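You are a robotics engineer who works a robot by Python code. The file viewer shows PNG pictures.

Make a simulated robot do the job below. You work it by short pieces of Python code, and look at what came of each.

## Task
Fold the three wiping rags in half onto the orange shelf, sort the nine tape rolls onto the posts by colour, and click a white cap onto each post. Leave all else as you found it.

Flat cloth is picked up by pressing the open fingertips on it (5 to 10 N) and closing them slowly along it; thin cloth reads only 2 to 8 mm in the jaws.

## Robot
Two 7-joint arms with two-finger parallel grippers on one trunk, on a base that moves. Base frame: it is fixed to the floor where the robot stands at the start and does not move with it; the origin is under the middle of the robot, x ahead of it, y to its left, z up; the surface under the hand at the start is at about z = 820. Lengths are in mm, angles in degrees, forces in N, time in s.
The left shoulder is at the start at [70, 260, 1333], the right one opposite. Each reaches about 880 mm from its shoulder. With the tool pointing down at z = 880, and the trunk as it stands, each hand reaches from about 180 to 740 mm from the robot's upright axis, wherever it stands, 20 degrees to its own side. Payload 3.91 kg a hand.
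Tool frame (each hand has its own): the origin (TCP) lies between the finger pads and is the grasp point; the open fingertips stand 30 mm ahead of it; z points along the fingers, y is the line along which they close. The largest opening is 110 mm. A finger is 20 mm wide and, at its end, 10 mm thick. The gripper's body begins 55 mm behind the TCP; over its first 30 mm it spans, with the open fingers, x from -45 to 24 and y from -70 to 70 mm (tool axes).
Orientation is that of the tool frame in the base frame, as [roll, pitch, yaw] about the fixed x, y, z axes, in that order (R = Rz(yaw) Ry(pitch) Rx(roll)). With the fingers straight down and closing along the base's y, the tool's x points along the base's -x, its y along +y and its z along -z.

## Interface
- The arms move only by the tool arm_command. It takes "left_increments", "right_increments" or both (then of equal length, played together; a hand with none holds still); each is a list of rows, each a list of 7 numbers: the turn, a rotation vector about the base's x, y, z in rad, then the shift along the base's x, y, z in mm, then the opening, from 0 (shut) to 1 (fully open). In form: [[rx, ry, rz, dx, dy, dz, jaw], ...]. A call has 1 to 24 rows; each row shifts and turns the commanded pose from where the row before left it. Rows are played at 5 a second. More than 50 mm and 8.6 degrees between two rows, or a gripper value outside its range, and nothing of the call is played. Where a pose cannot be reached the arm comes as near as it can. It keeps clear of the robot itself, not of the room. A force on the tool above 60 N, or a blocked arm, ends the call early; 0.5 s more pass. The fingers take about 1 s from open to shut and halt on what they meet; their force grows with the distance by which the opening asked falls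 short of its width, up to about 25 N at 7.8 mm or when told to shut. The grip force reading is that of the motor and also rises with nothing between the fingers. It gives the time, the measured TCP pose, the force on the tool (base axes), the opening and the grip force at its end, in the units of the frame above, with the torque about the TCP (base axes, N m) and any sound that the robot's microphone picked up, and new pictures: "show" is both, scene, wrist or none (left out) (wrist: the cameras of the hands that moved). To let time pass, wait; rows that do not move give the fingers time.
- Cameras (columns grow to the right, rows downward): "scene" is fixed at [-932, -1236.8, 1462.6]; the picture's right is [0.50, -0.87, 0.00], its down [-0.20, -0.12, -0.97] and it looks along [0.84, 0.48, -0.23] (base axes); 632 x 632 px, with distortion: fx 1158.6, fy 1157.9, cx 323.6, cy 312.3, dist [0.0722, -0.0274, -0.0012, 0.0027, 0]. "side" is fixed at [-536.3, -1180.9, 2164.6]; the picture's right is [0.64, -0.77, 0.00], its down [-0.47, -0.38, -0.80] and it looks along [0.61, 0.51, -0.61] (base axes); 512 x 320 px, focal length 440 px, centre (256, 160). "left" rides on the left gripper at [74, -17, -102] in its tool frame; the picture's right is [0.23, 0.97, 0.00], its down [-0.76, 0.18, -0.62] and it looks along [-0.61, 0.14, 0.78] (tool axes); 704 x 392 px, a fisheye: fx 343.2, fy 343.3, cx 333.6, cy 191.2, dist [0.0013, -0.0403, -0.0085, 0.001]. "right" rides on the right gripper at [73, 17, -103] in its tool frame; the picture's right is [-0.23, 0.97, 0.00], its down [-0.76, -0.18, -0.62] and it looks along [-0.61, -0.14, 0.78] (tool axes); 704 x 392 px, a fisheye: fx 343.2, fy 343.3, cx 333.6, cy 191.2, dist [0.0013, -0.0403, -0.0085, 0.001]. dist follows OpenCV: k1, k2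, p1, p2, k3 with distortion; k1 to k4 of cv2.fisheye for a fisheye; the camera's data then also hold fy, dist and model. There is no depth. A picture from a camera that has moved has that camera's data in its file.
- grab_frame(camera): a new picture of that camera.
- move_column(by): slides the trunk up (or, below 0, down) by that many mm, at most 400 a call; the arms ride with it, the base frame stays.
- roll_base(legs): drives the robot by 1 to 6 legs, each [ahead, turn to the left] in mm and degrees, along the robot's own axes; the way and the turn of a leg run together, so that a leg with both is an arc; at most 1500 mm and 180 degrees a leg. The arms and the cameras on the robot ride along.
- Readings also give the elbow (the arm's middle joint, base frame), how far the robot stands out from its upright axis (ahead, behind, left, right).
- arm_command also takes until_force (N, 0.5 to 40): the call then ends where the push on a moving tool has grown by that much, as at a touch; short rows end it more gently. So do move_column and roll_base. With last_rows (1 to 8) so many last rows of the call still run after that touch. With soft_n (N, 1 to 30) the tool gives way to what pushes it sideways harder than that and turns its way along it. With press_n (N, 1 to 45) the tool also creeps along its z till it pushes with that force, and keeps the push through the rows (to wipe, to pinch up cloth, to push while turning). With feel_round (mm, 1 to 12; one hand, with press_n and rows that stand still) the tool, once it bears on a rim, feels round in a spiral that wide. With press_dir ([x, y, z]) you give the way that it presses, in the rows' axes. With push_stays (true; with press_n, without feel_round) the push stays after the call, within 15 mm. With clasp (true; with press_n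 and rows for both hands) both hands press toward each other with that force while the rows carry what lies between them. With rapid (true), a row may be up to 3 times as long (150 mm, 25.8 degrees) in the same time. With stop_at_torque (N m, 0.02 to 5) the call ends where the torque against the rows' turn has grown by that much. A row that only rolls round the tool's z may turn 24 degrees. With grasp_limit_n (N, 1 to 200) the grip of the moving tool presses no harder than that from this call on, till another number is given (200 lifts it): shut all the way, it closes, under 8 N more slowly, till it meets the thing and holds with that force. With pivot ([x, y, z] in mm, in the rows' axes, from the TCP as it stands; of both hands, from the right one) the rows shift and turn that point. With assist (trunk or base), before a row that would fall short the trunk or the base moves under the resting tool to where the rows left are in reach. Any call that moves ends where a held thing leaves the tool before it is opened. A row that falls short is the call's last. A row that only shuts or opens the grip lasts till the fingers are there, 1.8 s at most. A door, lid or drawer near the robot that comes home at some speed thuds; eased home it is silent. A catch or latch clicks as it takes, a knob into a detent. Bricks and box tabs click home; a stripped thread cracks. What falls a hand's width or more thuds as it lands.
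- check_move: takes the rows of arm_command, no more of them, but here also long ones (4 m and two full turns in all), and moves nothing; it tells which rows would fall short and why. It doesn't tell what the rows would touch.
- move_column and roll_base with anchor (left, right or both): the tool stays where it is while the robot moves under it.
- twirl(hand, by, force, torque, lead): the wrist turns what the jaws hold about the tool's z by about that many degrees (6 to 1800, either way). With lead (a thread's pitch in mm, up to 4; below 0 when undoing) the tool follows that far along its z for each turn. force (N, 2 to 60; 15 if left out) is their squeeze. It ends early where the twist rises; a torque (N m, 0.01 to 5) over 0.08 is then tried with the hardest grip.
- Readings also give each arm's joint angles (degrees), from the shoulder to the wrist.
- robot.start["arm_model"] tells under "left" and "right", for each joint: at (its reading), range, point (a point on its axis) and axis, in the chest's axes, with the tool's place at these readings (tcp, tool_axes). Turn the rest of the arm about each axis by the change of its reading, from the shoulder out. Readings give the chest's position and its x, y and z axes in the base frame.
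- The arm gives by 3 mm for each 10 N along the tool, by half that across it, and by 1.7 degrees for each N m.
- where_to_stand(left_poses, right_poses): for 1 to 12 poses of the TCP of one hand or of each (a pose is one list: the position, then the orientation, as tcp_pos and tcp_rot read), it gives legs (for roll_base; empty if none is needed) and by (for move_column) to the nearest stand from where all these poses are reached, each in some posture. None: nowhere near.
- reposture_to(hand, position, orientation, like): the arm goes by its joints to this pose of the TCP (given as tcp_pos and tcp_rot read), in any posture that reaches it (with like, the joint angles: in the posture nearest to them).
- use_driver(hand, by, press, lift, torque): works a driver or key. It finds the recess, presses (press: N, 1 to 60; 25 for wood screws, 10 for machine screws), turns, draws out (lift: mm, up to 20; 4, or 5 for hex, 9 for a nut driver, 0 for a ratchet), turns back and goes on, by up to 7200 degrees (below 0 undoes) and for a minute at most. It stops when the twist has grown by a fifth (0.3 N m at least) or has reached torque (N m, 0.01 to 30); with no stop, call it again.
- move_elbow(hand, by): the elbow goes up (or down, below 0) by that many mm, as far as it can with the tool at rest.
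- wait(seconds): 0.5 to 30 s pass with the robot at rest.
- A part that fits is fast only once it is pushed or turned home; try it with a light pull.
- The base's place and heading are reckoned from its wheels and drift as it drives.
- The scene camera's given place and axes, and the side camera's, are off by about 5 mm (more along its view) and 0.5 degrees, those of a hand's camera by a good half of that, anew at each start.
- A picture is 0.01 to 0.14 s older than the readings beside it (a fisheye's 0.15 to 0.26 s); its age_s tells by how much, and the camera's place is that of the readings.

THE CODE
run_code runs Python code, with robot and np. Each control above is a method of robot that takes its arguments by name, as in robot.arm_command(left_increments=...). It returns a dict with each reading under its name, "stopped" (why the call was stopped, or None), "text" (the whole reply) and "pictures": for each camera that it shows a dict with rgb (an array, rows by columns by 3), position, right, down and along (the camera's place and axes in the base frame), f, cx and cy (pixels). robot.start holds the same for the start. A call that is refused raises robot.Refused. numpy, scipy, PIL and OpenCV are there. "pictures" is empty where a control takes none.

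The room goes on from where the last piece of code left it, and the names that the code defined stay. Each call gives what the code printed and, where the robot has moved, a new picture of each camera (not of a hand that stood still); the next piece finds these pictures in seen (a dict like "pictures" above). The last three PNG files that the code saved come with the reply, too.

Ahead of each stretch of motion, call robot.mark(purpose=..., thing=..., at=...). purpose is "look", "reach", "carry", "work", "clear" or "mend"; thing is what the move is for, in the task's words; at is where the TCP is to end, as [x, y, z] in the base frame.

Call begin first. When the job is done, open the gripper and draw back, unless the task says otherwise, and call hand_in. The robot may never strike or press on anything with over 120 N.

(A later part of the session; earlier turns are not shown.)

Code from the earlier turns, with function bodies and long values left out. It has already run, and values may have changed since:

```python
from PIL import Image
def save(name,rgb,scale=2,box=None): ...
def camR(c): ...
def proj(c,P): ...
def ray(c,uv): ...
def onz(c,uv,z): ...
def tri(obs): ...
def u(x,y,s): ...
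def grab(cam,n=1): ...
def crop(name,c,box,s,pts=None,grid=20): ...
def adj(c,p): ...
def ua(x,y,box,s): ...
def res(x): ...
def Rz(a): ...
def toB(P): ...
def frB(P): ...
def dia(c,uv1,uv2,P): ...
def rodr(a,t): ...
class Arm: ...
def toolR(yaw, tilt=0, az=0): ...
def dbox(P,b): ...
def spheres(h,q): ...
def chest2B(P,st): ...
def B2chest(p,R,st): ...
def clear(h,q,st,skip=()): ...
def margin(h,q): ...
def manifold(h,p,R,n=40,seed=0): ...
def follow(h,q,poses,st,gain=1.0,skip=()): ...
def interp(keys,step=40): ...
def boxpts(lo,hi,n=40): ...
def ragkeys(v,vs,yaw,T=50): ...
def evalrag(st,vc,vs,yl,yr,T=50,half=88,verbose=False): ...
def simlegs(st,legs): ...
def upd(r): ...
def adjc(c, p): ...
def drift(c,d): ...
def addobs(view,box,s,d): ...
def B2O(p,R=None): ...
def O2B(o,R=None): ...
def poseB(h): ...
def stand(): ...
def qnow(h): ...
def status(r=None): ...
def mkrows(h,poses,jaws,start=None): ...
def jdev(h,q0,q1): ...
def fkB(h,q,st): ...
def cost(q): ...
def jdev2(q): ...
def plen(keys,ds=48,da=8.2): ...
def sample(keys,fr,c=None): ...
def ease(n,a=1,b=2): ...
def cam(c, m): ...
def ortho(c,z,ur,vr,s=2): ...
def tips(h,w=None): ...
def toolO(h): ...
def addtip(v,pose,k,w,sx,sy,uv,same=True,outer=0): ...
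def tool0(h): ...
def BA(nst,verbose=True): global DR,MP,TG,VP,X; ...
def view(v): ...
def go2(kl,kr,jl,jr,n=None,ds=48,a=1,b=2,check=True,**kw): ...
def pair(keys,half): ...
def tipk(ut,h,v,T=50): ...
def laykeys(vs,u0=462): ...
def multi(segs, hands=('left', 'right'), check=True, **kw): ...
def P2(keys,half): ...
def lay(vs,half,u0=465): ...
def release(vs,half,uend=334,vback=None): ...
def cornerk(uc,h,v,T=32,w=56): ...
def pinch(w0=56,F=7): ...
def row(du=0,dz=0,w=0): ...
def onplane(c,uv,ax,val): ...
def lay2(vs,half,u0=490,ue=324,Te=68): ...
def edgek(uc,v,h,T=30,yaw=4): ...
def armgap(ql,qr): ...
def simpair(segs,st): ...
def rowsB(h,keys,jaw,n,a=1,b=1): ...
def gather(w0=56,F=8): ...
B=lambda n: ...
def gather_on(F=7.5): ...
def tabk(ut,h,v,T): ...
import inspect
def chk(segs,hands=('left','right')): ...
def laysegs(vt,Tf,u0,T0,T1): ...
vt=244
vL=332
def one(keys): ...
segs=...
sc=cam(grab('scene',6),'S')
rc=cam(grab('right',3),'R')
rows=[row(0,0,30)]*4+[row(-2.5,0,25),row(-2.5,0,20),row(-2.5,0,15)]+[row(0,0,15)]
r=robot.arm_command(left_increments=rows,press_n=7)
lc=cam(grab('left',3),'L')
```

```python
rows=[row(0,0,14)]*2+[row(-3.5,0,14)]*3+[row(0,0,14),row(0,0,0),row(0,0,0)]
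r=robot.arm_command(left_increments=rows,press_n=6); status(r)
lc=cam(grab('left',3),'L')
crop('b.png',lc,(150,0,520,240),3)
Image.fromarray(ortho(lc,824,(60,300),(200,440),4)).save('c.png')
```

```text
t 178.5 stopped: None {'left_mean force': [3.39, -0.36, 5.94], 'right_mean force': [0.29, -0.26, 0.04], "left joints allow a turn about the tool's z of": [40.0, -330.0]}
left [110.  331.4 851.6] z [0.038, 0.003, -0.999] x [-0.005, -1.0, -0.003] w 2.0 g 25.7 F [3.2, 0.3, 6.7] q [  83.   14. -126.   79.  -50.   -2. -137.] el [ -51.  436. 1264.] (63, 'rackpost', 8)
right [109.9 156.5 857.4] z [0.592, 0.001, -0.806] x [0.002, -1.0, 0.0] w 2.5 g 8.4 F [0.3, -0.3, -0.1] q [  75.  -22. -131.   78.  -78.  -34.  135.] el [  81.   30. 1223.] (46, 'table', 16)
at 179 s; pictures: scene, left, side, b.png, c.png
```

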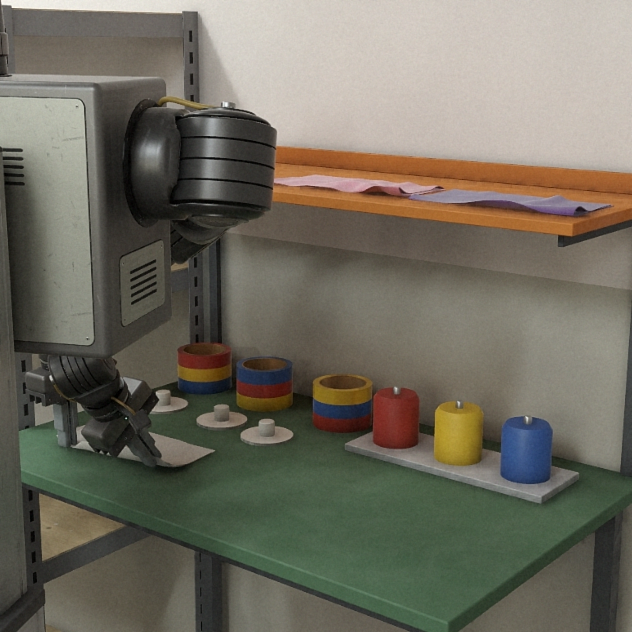

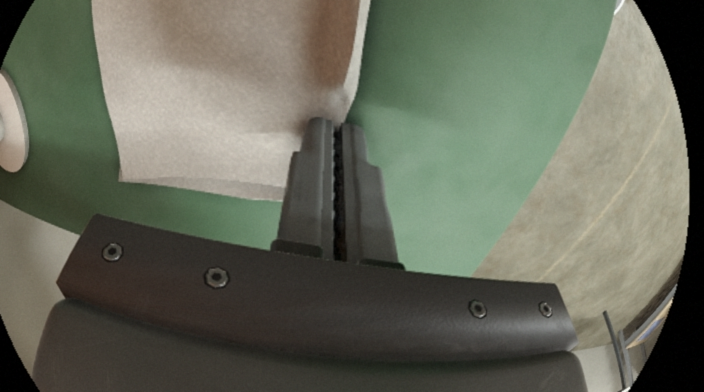

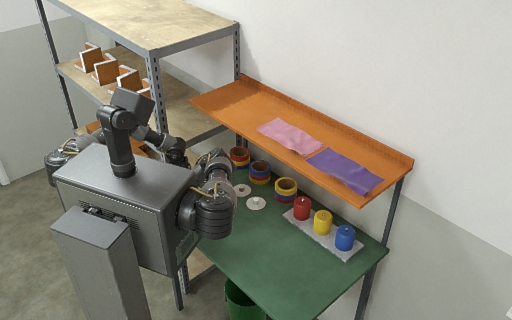

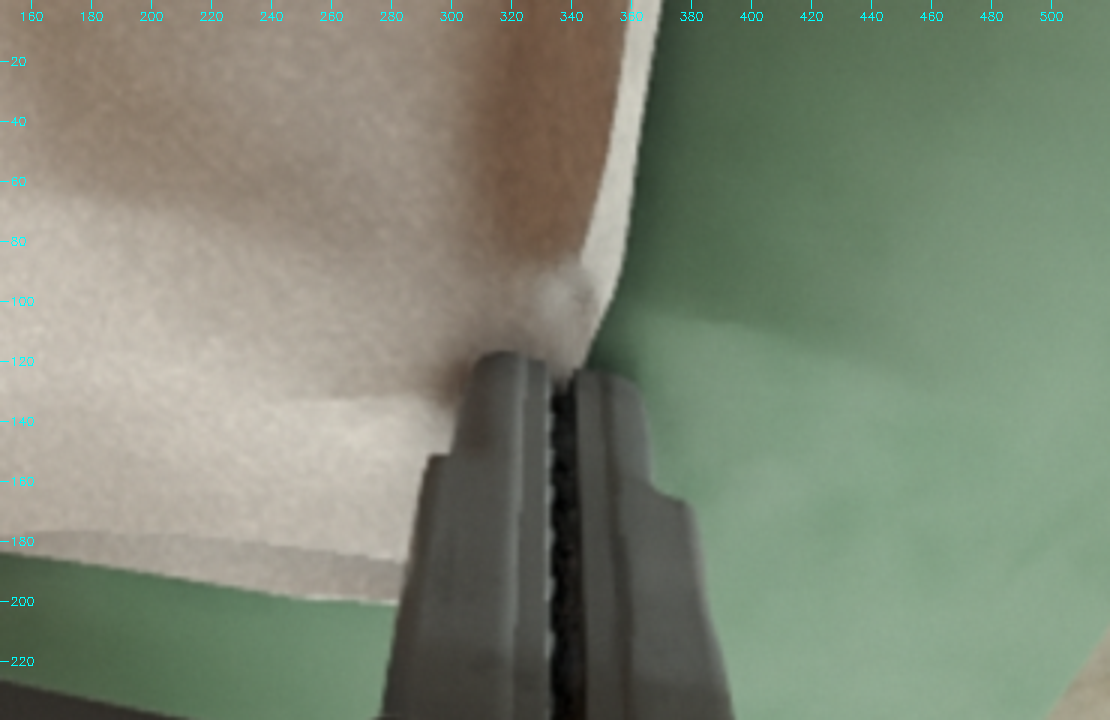

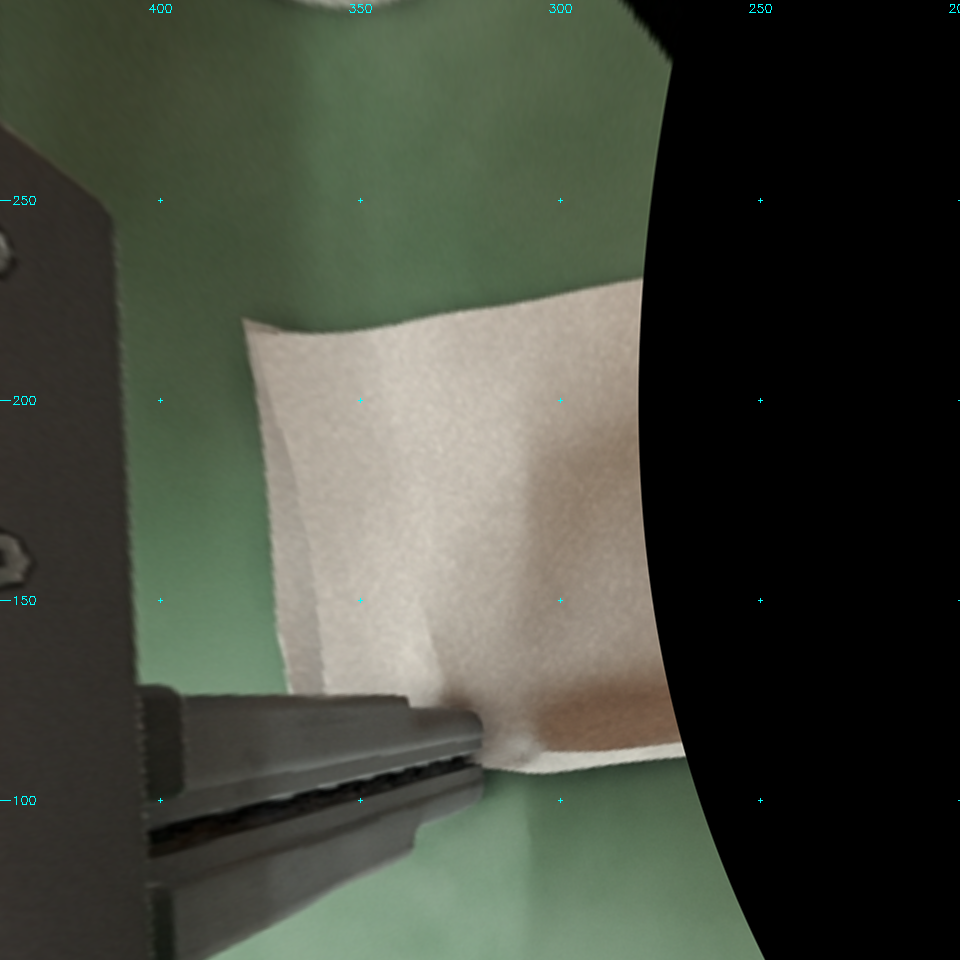

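```python
robot.mark(purpose='carry',thing='white wiping rag',at=[float(x) for x in B2O(np.array(tipk(325,17,244,66)[0]))])
kl=one([tabk(122,22,331.5,5),tabk(142,70,331.5,8),tabk(160,145,331.5,6)])
kr=one([tabk(130,28,156.5,30),tabk(143,70,156.5,18),tabk(160,145,156.5,6)])
r=multi([(dict(left=kl,right=kr),0,7,2,1)])
sc=cam(grab('scene',6),'S'); lc=cam(grab('left',3),'L'); rc=cam(grab('right',3),'R')
crop('a.png',sc,(0,330,320,550),4)
Image.fromarray(np.vstack([lc['rgb'],rc['rgb']])).resize((1056,1176),Image.BICUBIC).save('b.png')
```

```text
t 180.4 stopped: None {"left joints allow a turn about the tool's z of": [50.0, -310.0], "right joints allow a turn about the tool's z of": [60.0, -300.0]}
left [154.7 332.3 993.2] z [0.098, -0.007, -0.995] x [0.003, -1.0, 0.007] w 2.0 g 25.4 F [0.1, -0.3, -0.8] q [  97.   16. -120.   86.  -58.    5. -133.] el [ -52.  445. 1360.] (55, 'rackpost', 7)
right [156.9 157.2 995.7] z [0.101, 0.002, -0.995] x [-0.002, -1.0, -0.002] w 2.5 g 8.7 F [-0.1, -0.4, 0.2] q [  95.   -3. -113.   86.  -70.    1.  113.] el [ 176.  -57. 1347.] (70, 'shelf', 5)
at 183 s; pictures: scene, right, left, side, a.png, b.png
```

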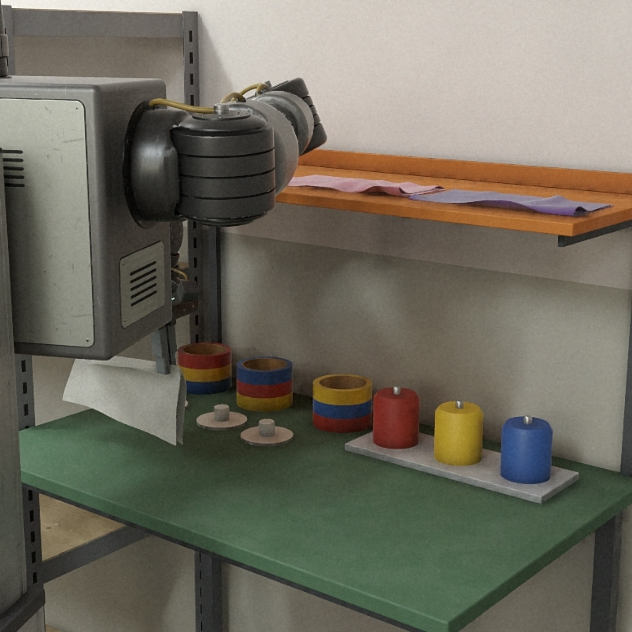

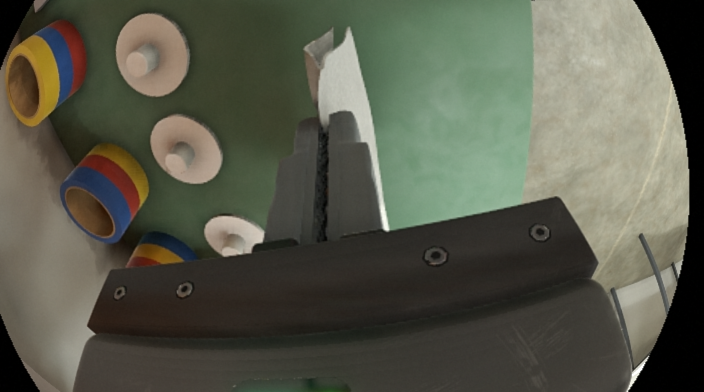

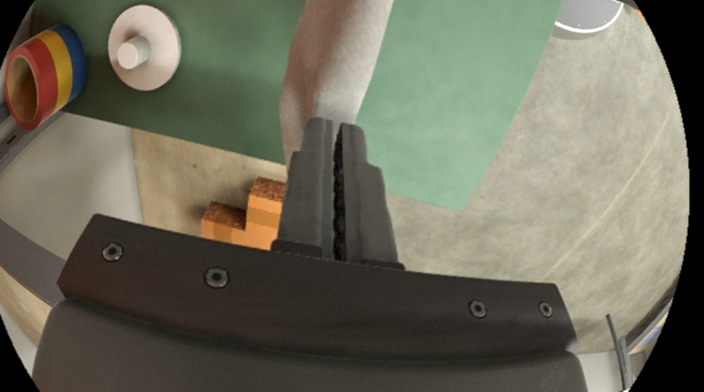

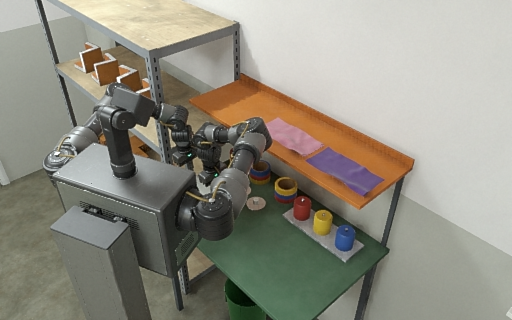

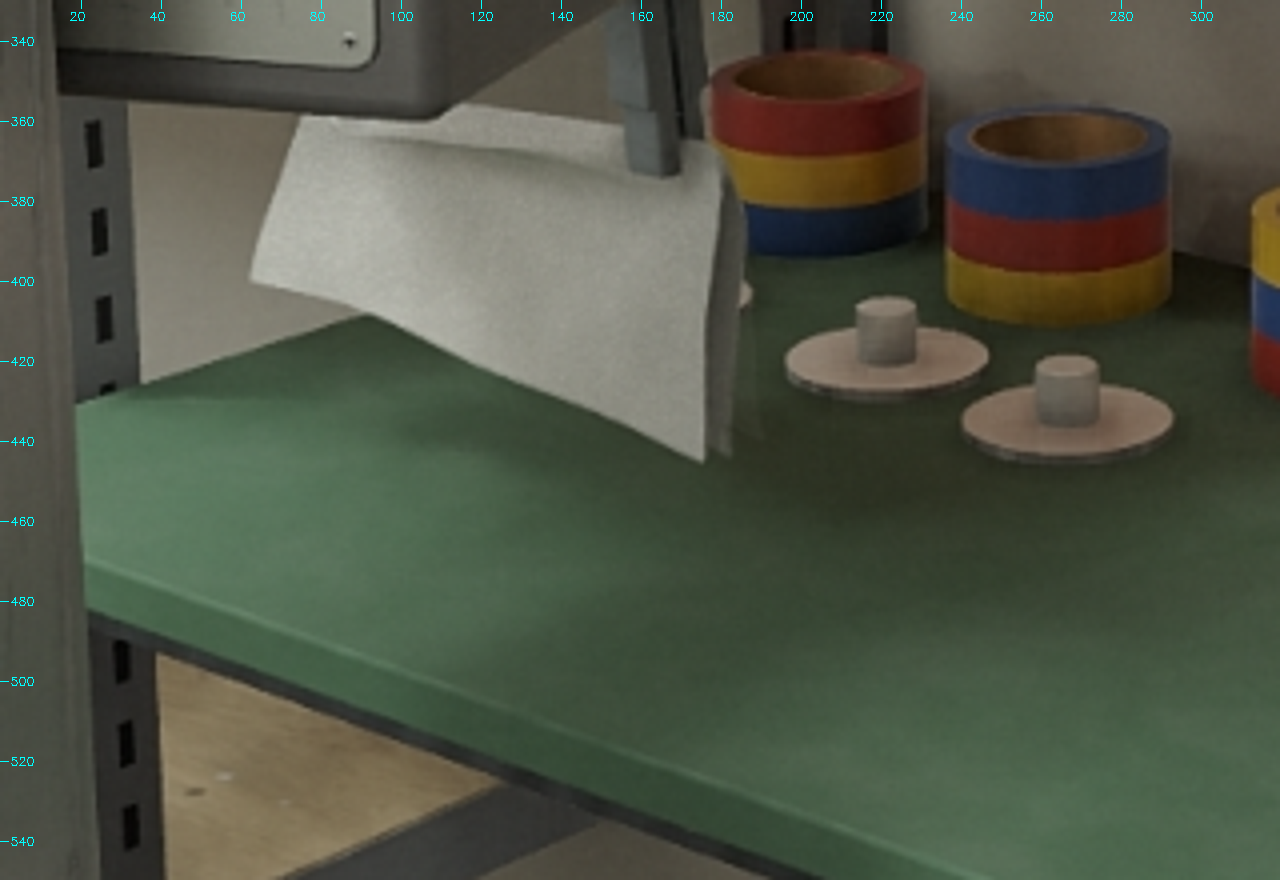

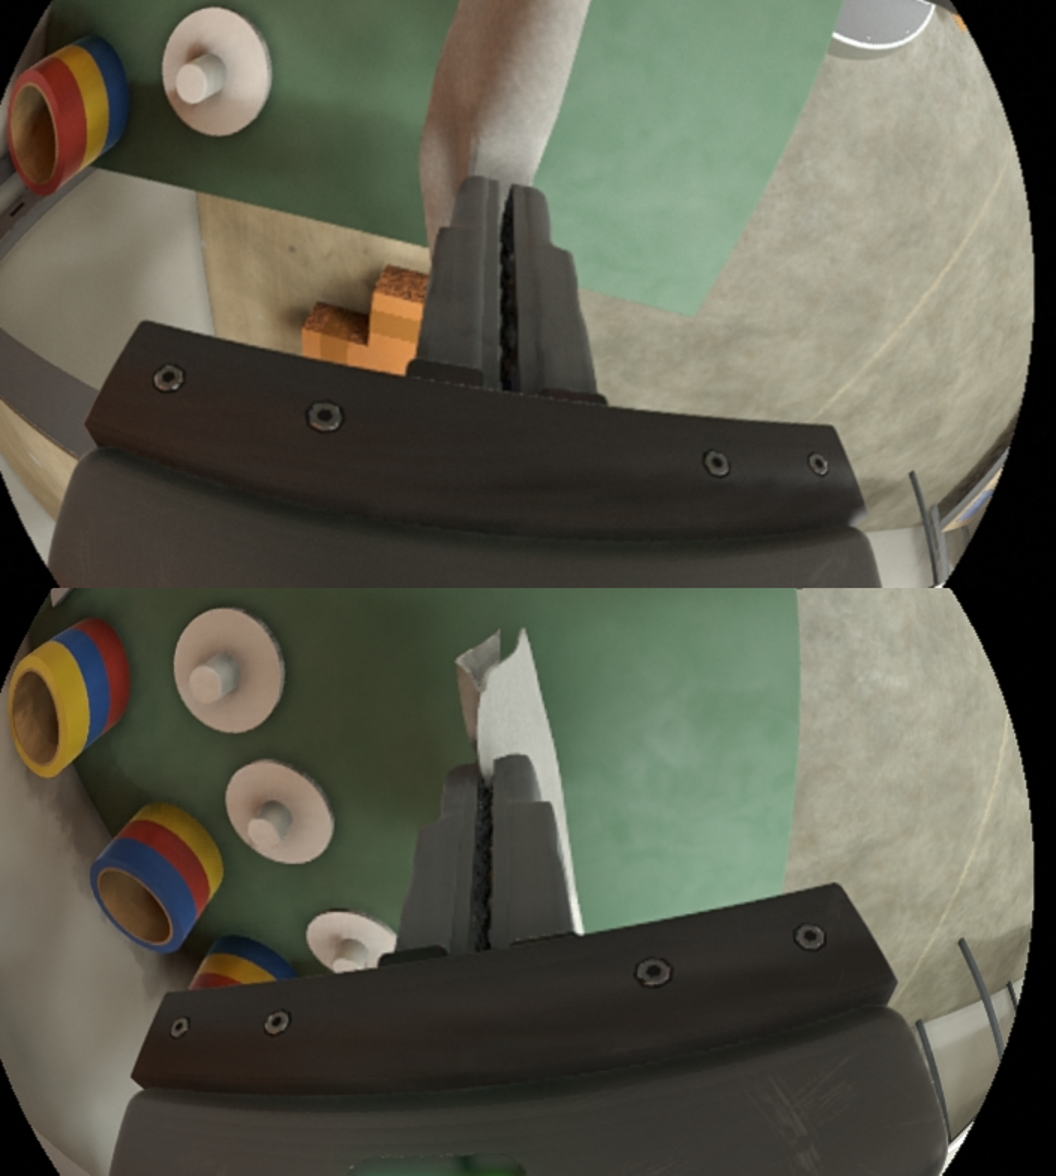

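```python
sc=cam(grab('scene',8),'S'); lc=cam(grab('left',4),'L'); rc=cam(grab('right',4),'R')
crop('a.png',sc,(50,340,200,460),8,pts=np.vstack([tips('left'),tips('right')]))
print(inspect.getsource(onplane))
for px in [(62.5,400),(75,358),(175.5,445),(182,443)]:
    for u in (140,157,175):
        print(px,u,np.round(onplane(sc,px,[u,0,0],[1,0,0])) if True else 0)
crop('b.png',lc,(230,0,450,220),5)
crop('c.png',rc,(250,0,450,240),5)
```

```text
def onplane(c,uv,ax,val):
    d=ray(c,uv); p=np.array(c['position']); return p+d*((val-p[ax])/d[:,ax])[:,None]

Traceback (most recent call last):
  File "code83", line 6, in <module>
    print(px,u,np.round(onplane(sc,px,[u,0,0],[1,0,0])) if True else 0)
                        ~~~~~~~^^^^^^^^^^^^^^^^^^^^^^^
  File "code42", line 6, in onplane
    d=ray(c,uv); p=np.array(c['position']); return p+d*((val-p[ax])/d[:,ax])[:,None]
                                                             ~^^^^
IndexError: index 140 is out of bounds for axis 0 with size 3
at 183 s; pictures: a.png
```

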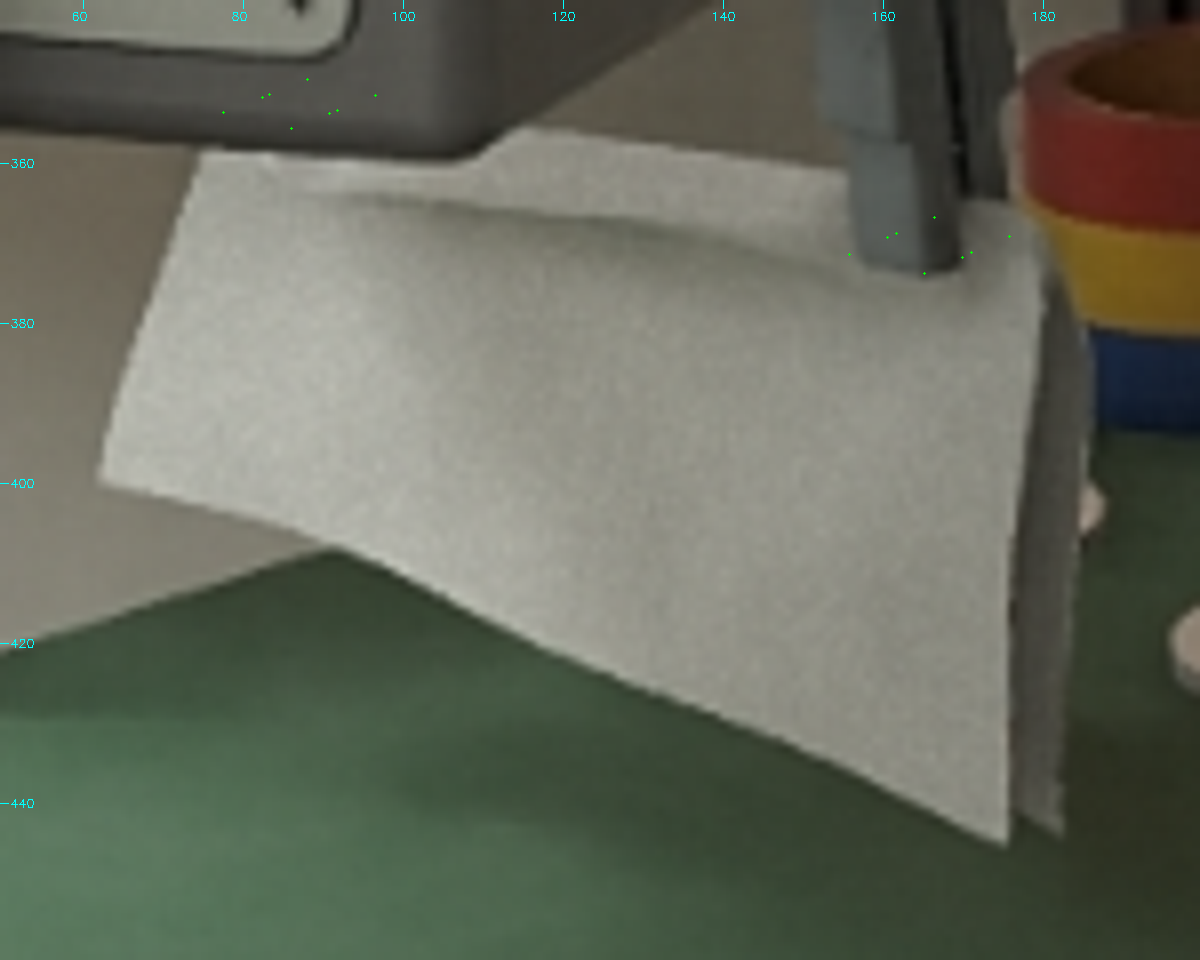

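```python
for px in [(62.5,400),(75,358),(175.5,445),(182,443),(120,421)]:
    print(px,[np.round(onplane(sc,[px],0,u)[0]).tolist() for u in (125,140,157,175)])
crop('b.png',lc,(230,0,450,220),5)
crop('c.png',rc,(250,0,450,240),5)
```

```text
(62.5, 400) [[125.0, 357.0, 887.0], [140.0, 376.0, 879.0], [157.0, 397.0, 871.0], [175.0, 419.0, 862.0]]
(75, 358) [[125.0, 322.0, 963.0], [140.0, 340.0, 957.0], [157.0, 361.0, 949.0], [175.0, 383.0, 941.0]]
(175.5, 445) [[125.0, 105.0, 868.0], [140.0, 120.0, 861.0], [157.0, 137.0, 852.0], [175.0, 155.0, 842.0]]
(182, 443) [[125.0, 91.0, 875.0], [140.0, 106.0, 867.0], [157.0, 123.0, 858.0], [175.0, 141.0, 849.0]]
(120, 421) [[125.0, 224.0, 880.0], [140.0, 240.0, 873.0], [157.0, 259.0, 864.0], [175.0, 279.0, 855.0]]
at 183 s; pictures: b.png, c.png
```

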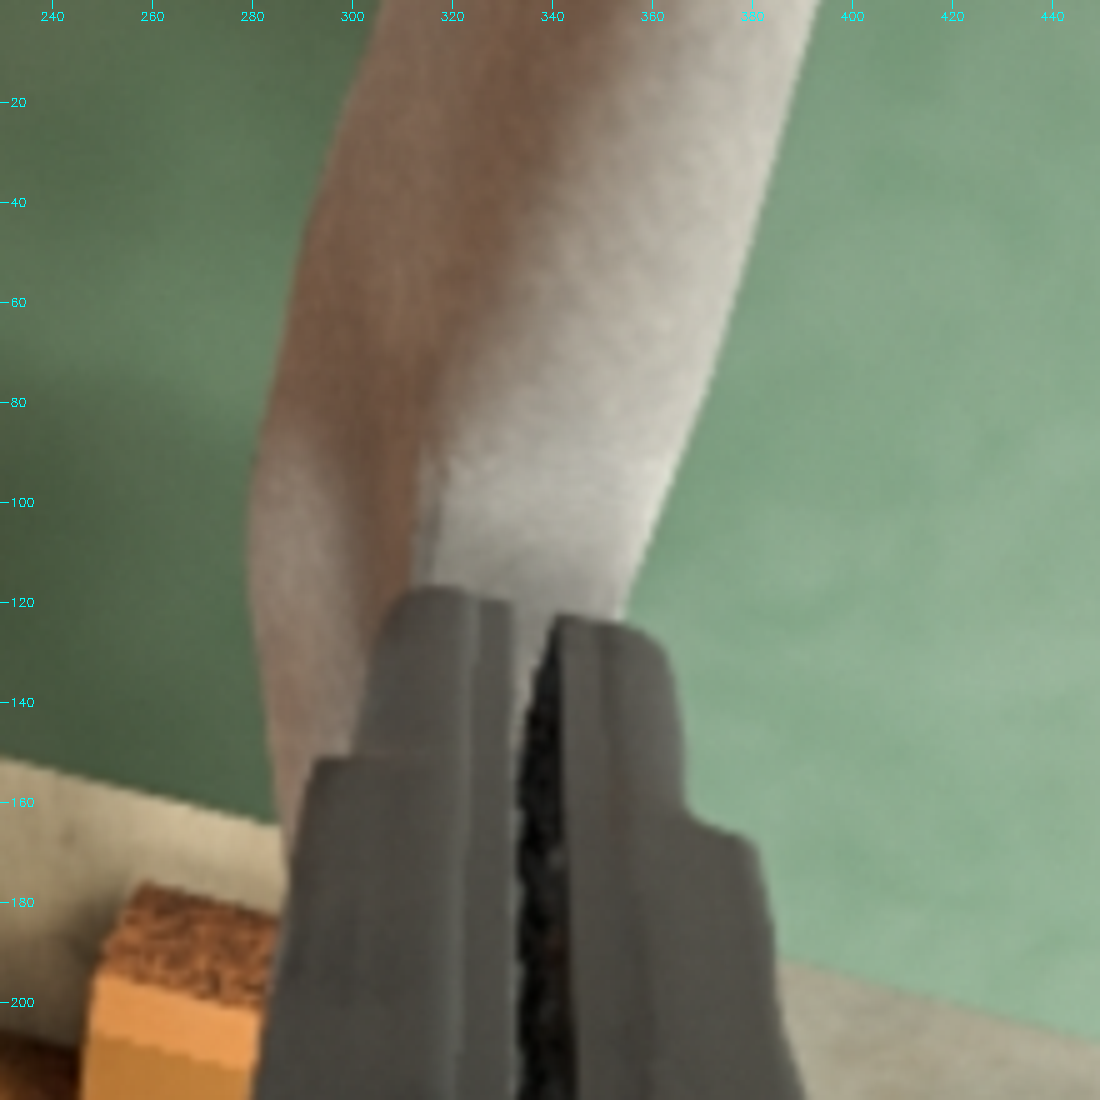

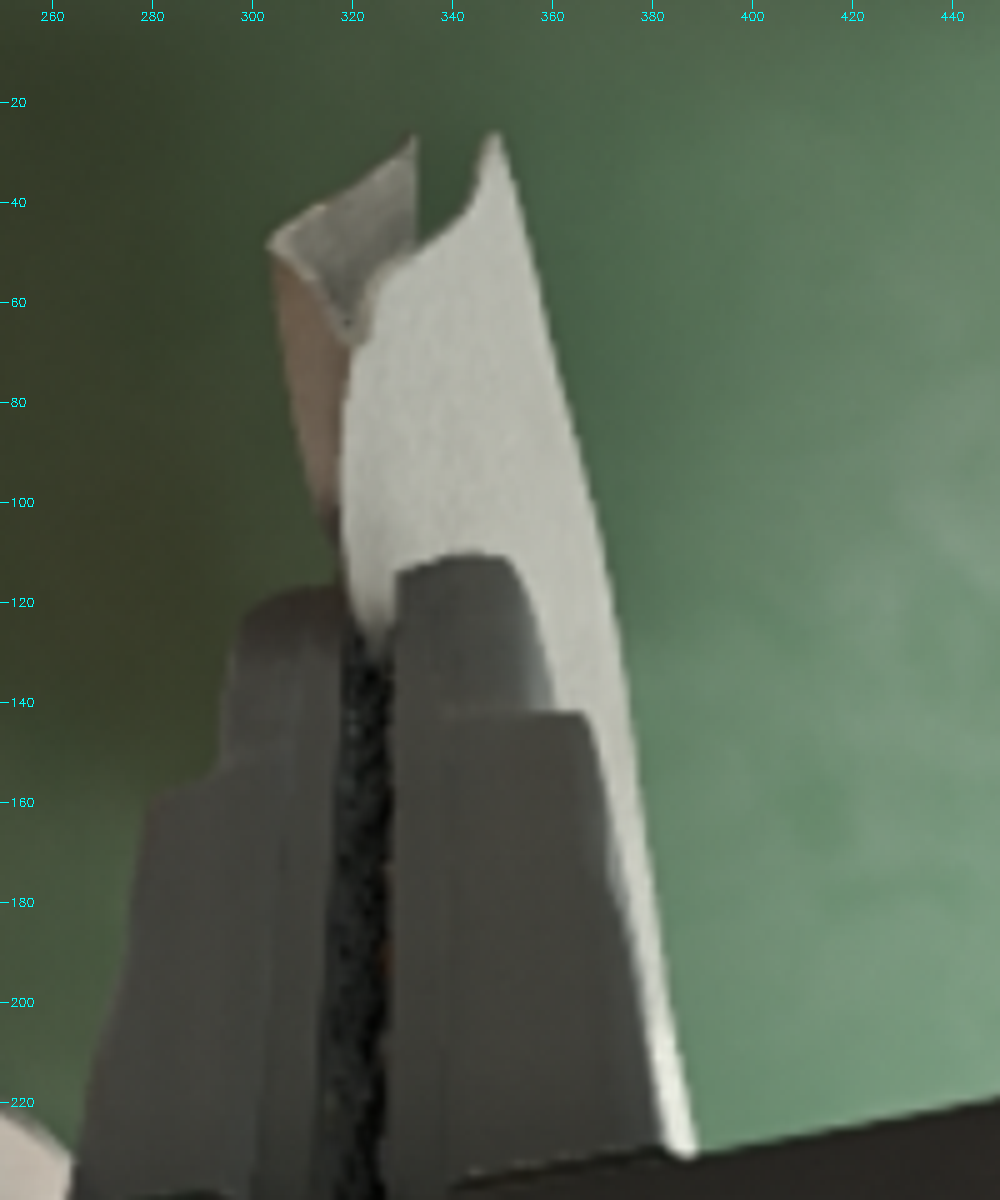

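```python
vs=244; half=87.5
k1=[([168,vs,1180],20),([185,vs,1350],45),([230,vs,1392],50),tipk(360,134,vs,50),tipk(455,121,vs,50)]
k2=[tipk(442,98,vs,52),tipk(402,66,vs,56),tipk(362,38,vs,62),tipk(328,17,vs,67)]
s1=[(P2(k1,half),0,18,1,2)]; s2=[(P2(k2,half),0,10,1,2)]
print(simpair(s1+s2,stand())); print(chk(s1))
o=simpair(s1+s2,stand())
```

```text
([37, 37, 37, 37, 36, 36, 36, 36, 36, 37, 37, 37, 37, 37, 37, 37, 29, 25, 34, 37, 37, 37, 37, 37, 37, 37, 37, 37], True, (20, 'shelf', 16))
every row is in reach
at 183 s; pictures: scene, side
```

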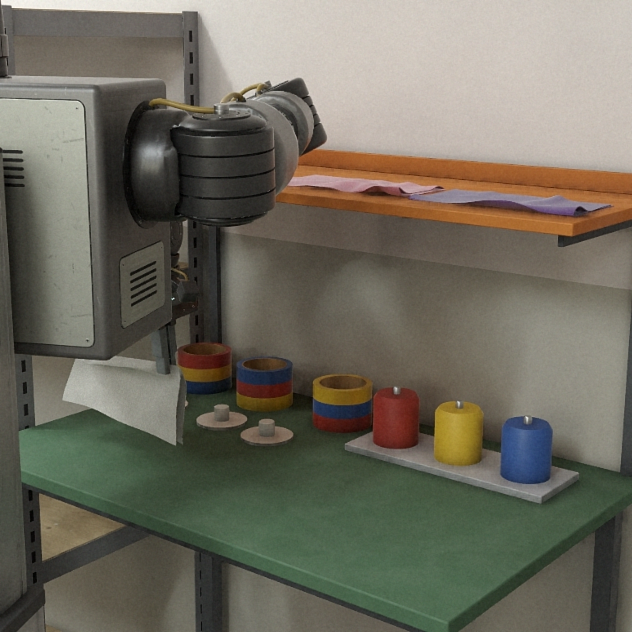

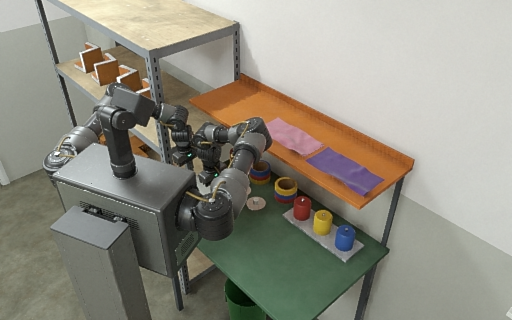

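```python
r=multi(s1)
if not r['stopped']:
    r=multi(s2)
sc=cam(grab('scene',6),'S'); lc=cam(grab('left',3),'L'); rc=cam(grab('right',3),'R'); sd=cam(grab('side',6),'D')
crop('a.png',sd,(170,60,330,180),7)
Image.fromarray(np.vstack([lc['rgb'],rc['rgb']])).resize((1056,1176),Image.BICUBIC).save('b.png')
Image.fromarray(np.hstack([ortho(lc,1241,(250,520),(80,420),2),ortho(rc,1241,(250,520),(80,420),2)])).save('c.png')
```

```text
t 187.8 stopped: None {"left joints allow a turn about the tool's z of": [50.0, -310.0], "right joints allow a turn about the tool's z of": [120.0, -260.0]}
left [ 432.3  329.5 1376.3] z [0.766, 0.001, -0.643] x [0.002, -1.0, 0.0] w 2.0 g 25.2 F [-0.1, 0.3, -0.8] q [ 113.  -12. -133.   16.  -37.   37. -141.] el [  -4.  273. 1452.] (76, 'racktop', 11)
right [ 432.   156.  1377.3] z [0.765, -0.006, -0.644] x [-0.002, -1.0, 0.007] w 2.5 g 8.0 F [0.3, -0.3, -0.1] q [ 125.  -11. -133.   44.  -68.   10.   77.] el [ 100.  -39. 1521.] (93, 'chest')
t 190.9 stopped: None {"left joints allow a turn about the tool's z of": [50.0, -360.0], "right joints allow a turn about the tool's z of": [40.0, -50.0]}
left [ 299.9  332.4 1266. ] z [0.92, 0.005, -0.391] x [0.003, -1.0, -0.005] w 1.7 g 25.2 F [-0.4, 0.2, -1.0] q [ 110.   27. -112.   98.  -26.  -32. -142.] el [-114.  492. 1441.] (28, 'shelf', 16)
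right [ 301.   156.6 1266.4] z [0.923, 0.003, -0.386] x [0.003, -1.0, 0.0] w 2.5 g 8.5 F [0.2, 0.1, -0.5] q [ 126.  -16. -131.   92.  -81.  -20.  129.] el [  75.  -16. 1526.] (27, 'shelf', 16)
at 191 s; pictures: scene, right, left, side, a.png, b.png, c.png
```

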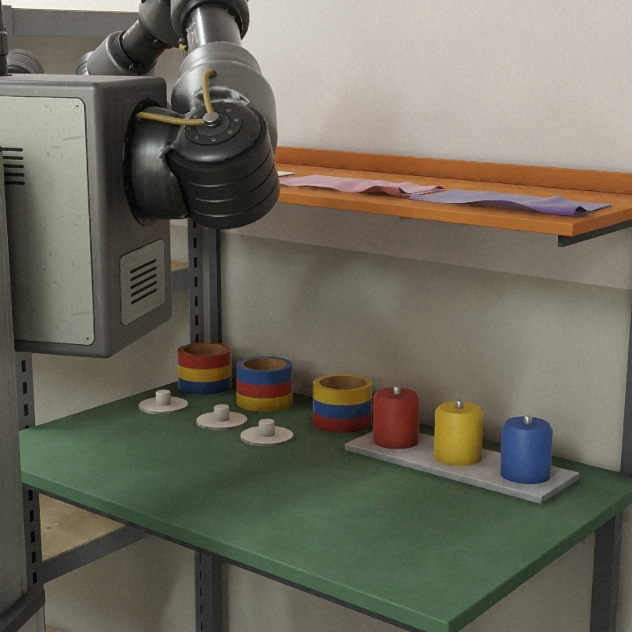

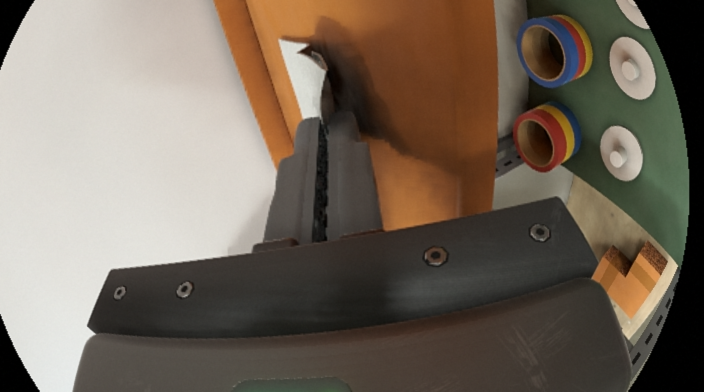

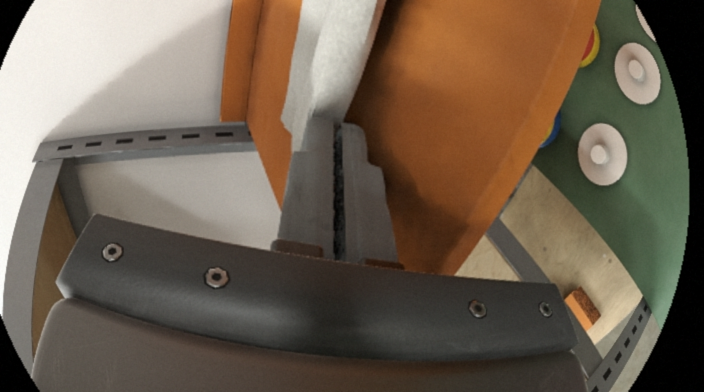

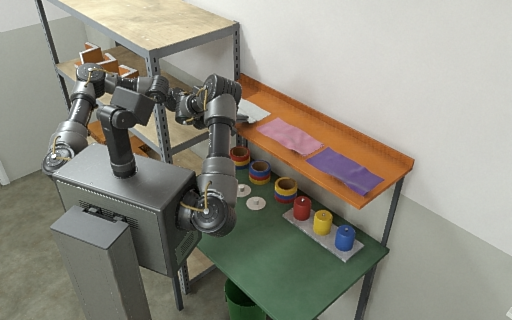

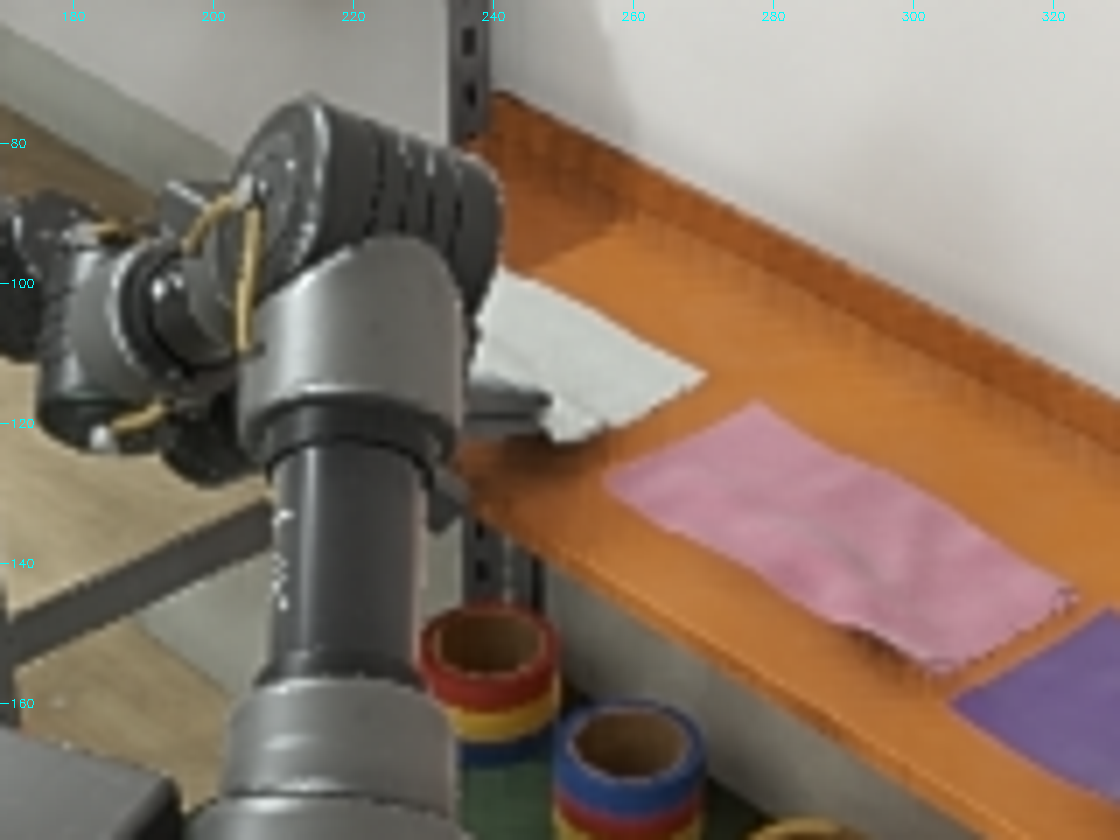

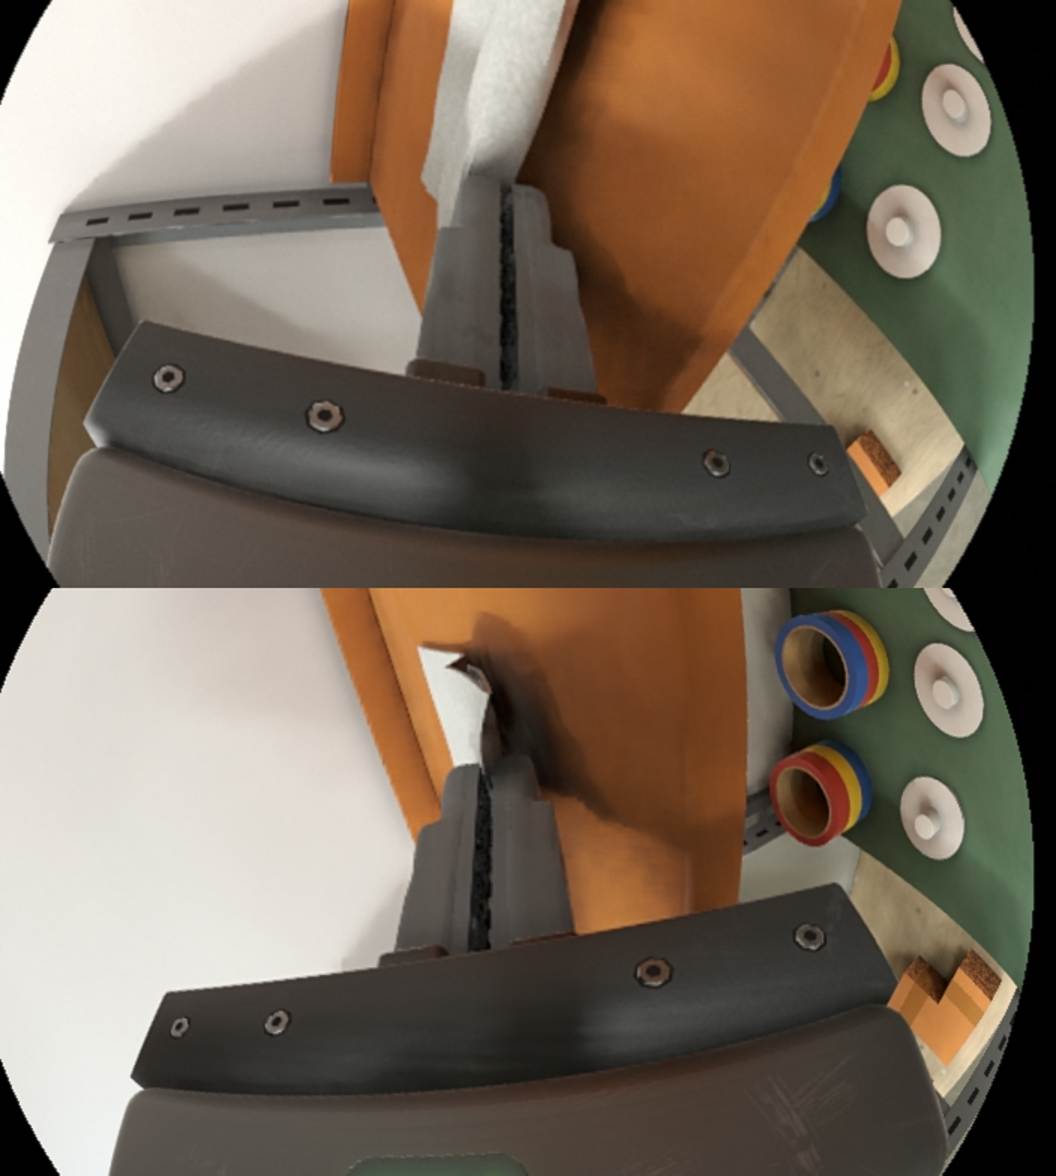

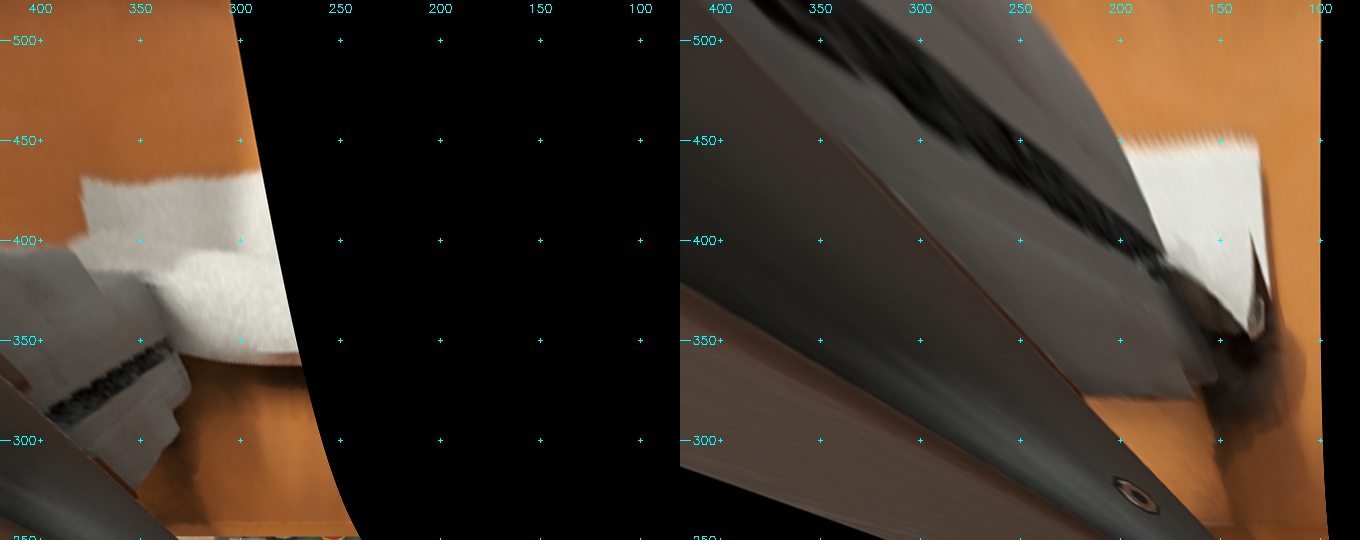

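```python
s=[(P2([tipk(329,24,vs,68)],half),20,3,0,0),(P2([tipk(292,32,vs,64),tipk(245,50,vs,50),([140,vs,1310],32)],half),20,8,1,2)]
print(simpair(s,stand()))
robot.mark(purpose='clear',thing='white wiping rag',at=[float(x) for x in B2O(np.array([140,vs,1310.]))])
r=multi(s)
sc=cam(grab('scene',6),'S'); lc=cam(grab('left',3),'L'); rc=cam(grab('right',3),'R'); sd=cam(grab('side',6),'D')
crop('a.png',sd,(170,60,330,180),7)
Image.fromarray(np.vstack([lc['rgb'],rc['rgb']])).resize((1056,1176),Image.BICUBIC).save('b.png')
Image.fromarray(np.hstack([ortho(lc,1241,(250,520),(80,420),2),ortho(rc,1241,(250,520),(80,420),2)])).save('c.png')
```

```text
([37, 37, 37, 37, 37, 37, 37, 37, 37, 37, 37], True, (27, 'shelf', 16))
t 193.7 stopped: None {"left joints allow a turn about the tool's z of": [50.0, -290.0], "right joints allow a turn about the tool's z of": [40.0, -140.0]}
left [ 140.3  332.4 1310.4] z [0.534, -0.004, -0.845] x [0.002, -1.0, 0.005] w 19.9 g 0.1 F [0.1, 0.4, -0.4] q [ 131.   30. -109.  110.  -62.    7. -120.] el [-184.  483. 1546.] (83, 'rackpost', 14)
right [ 139.5  156.9 1309.7] z [0.53, 0.001, -0.848] x [0.002, -1.0, 0.0] w 20.4 g 0.1 F [0.6, -0.2, 0.2] q [ 144.  -10. -114.  100.  -70.   22.  127.] el [  20.  -72. 1617.] (86, 'chest')
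at 194 s; pictures: scene, right, left, side, a.png, b.png, c.png
```

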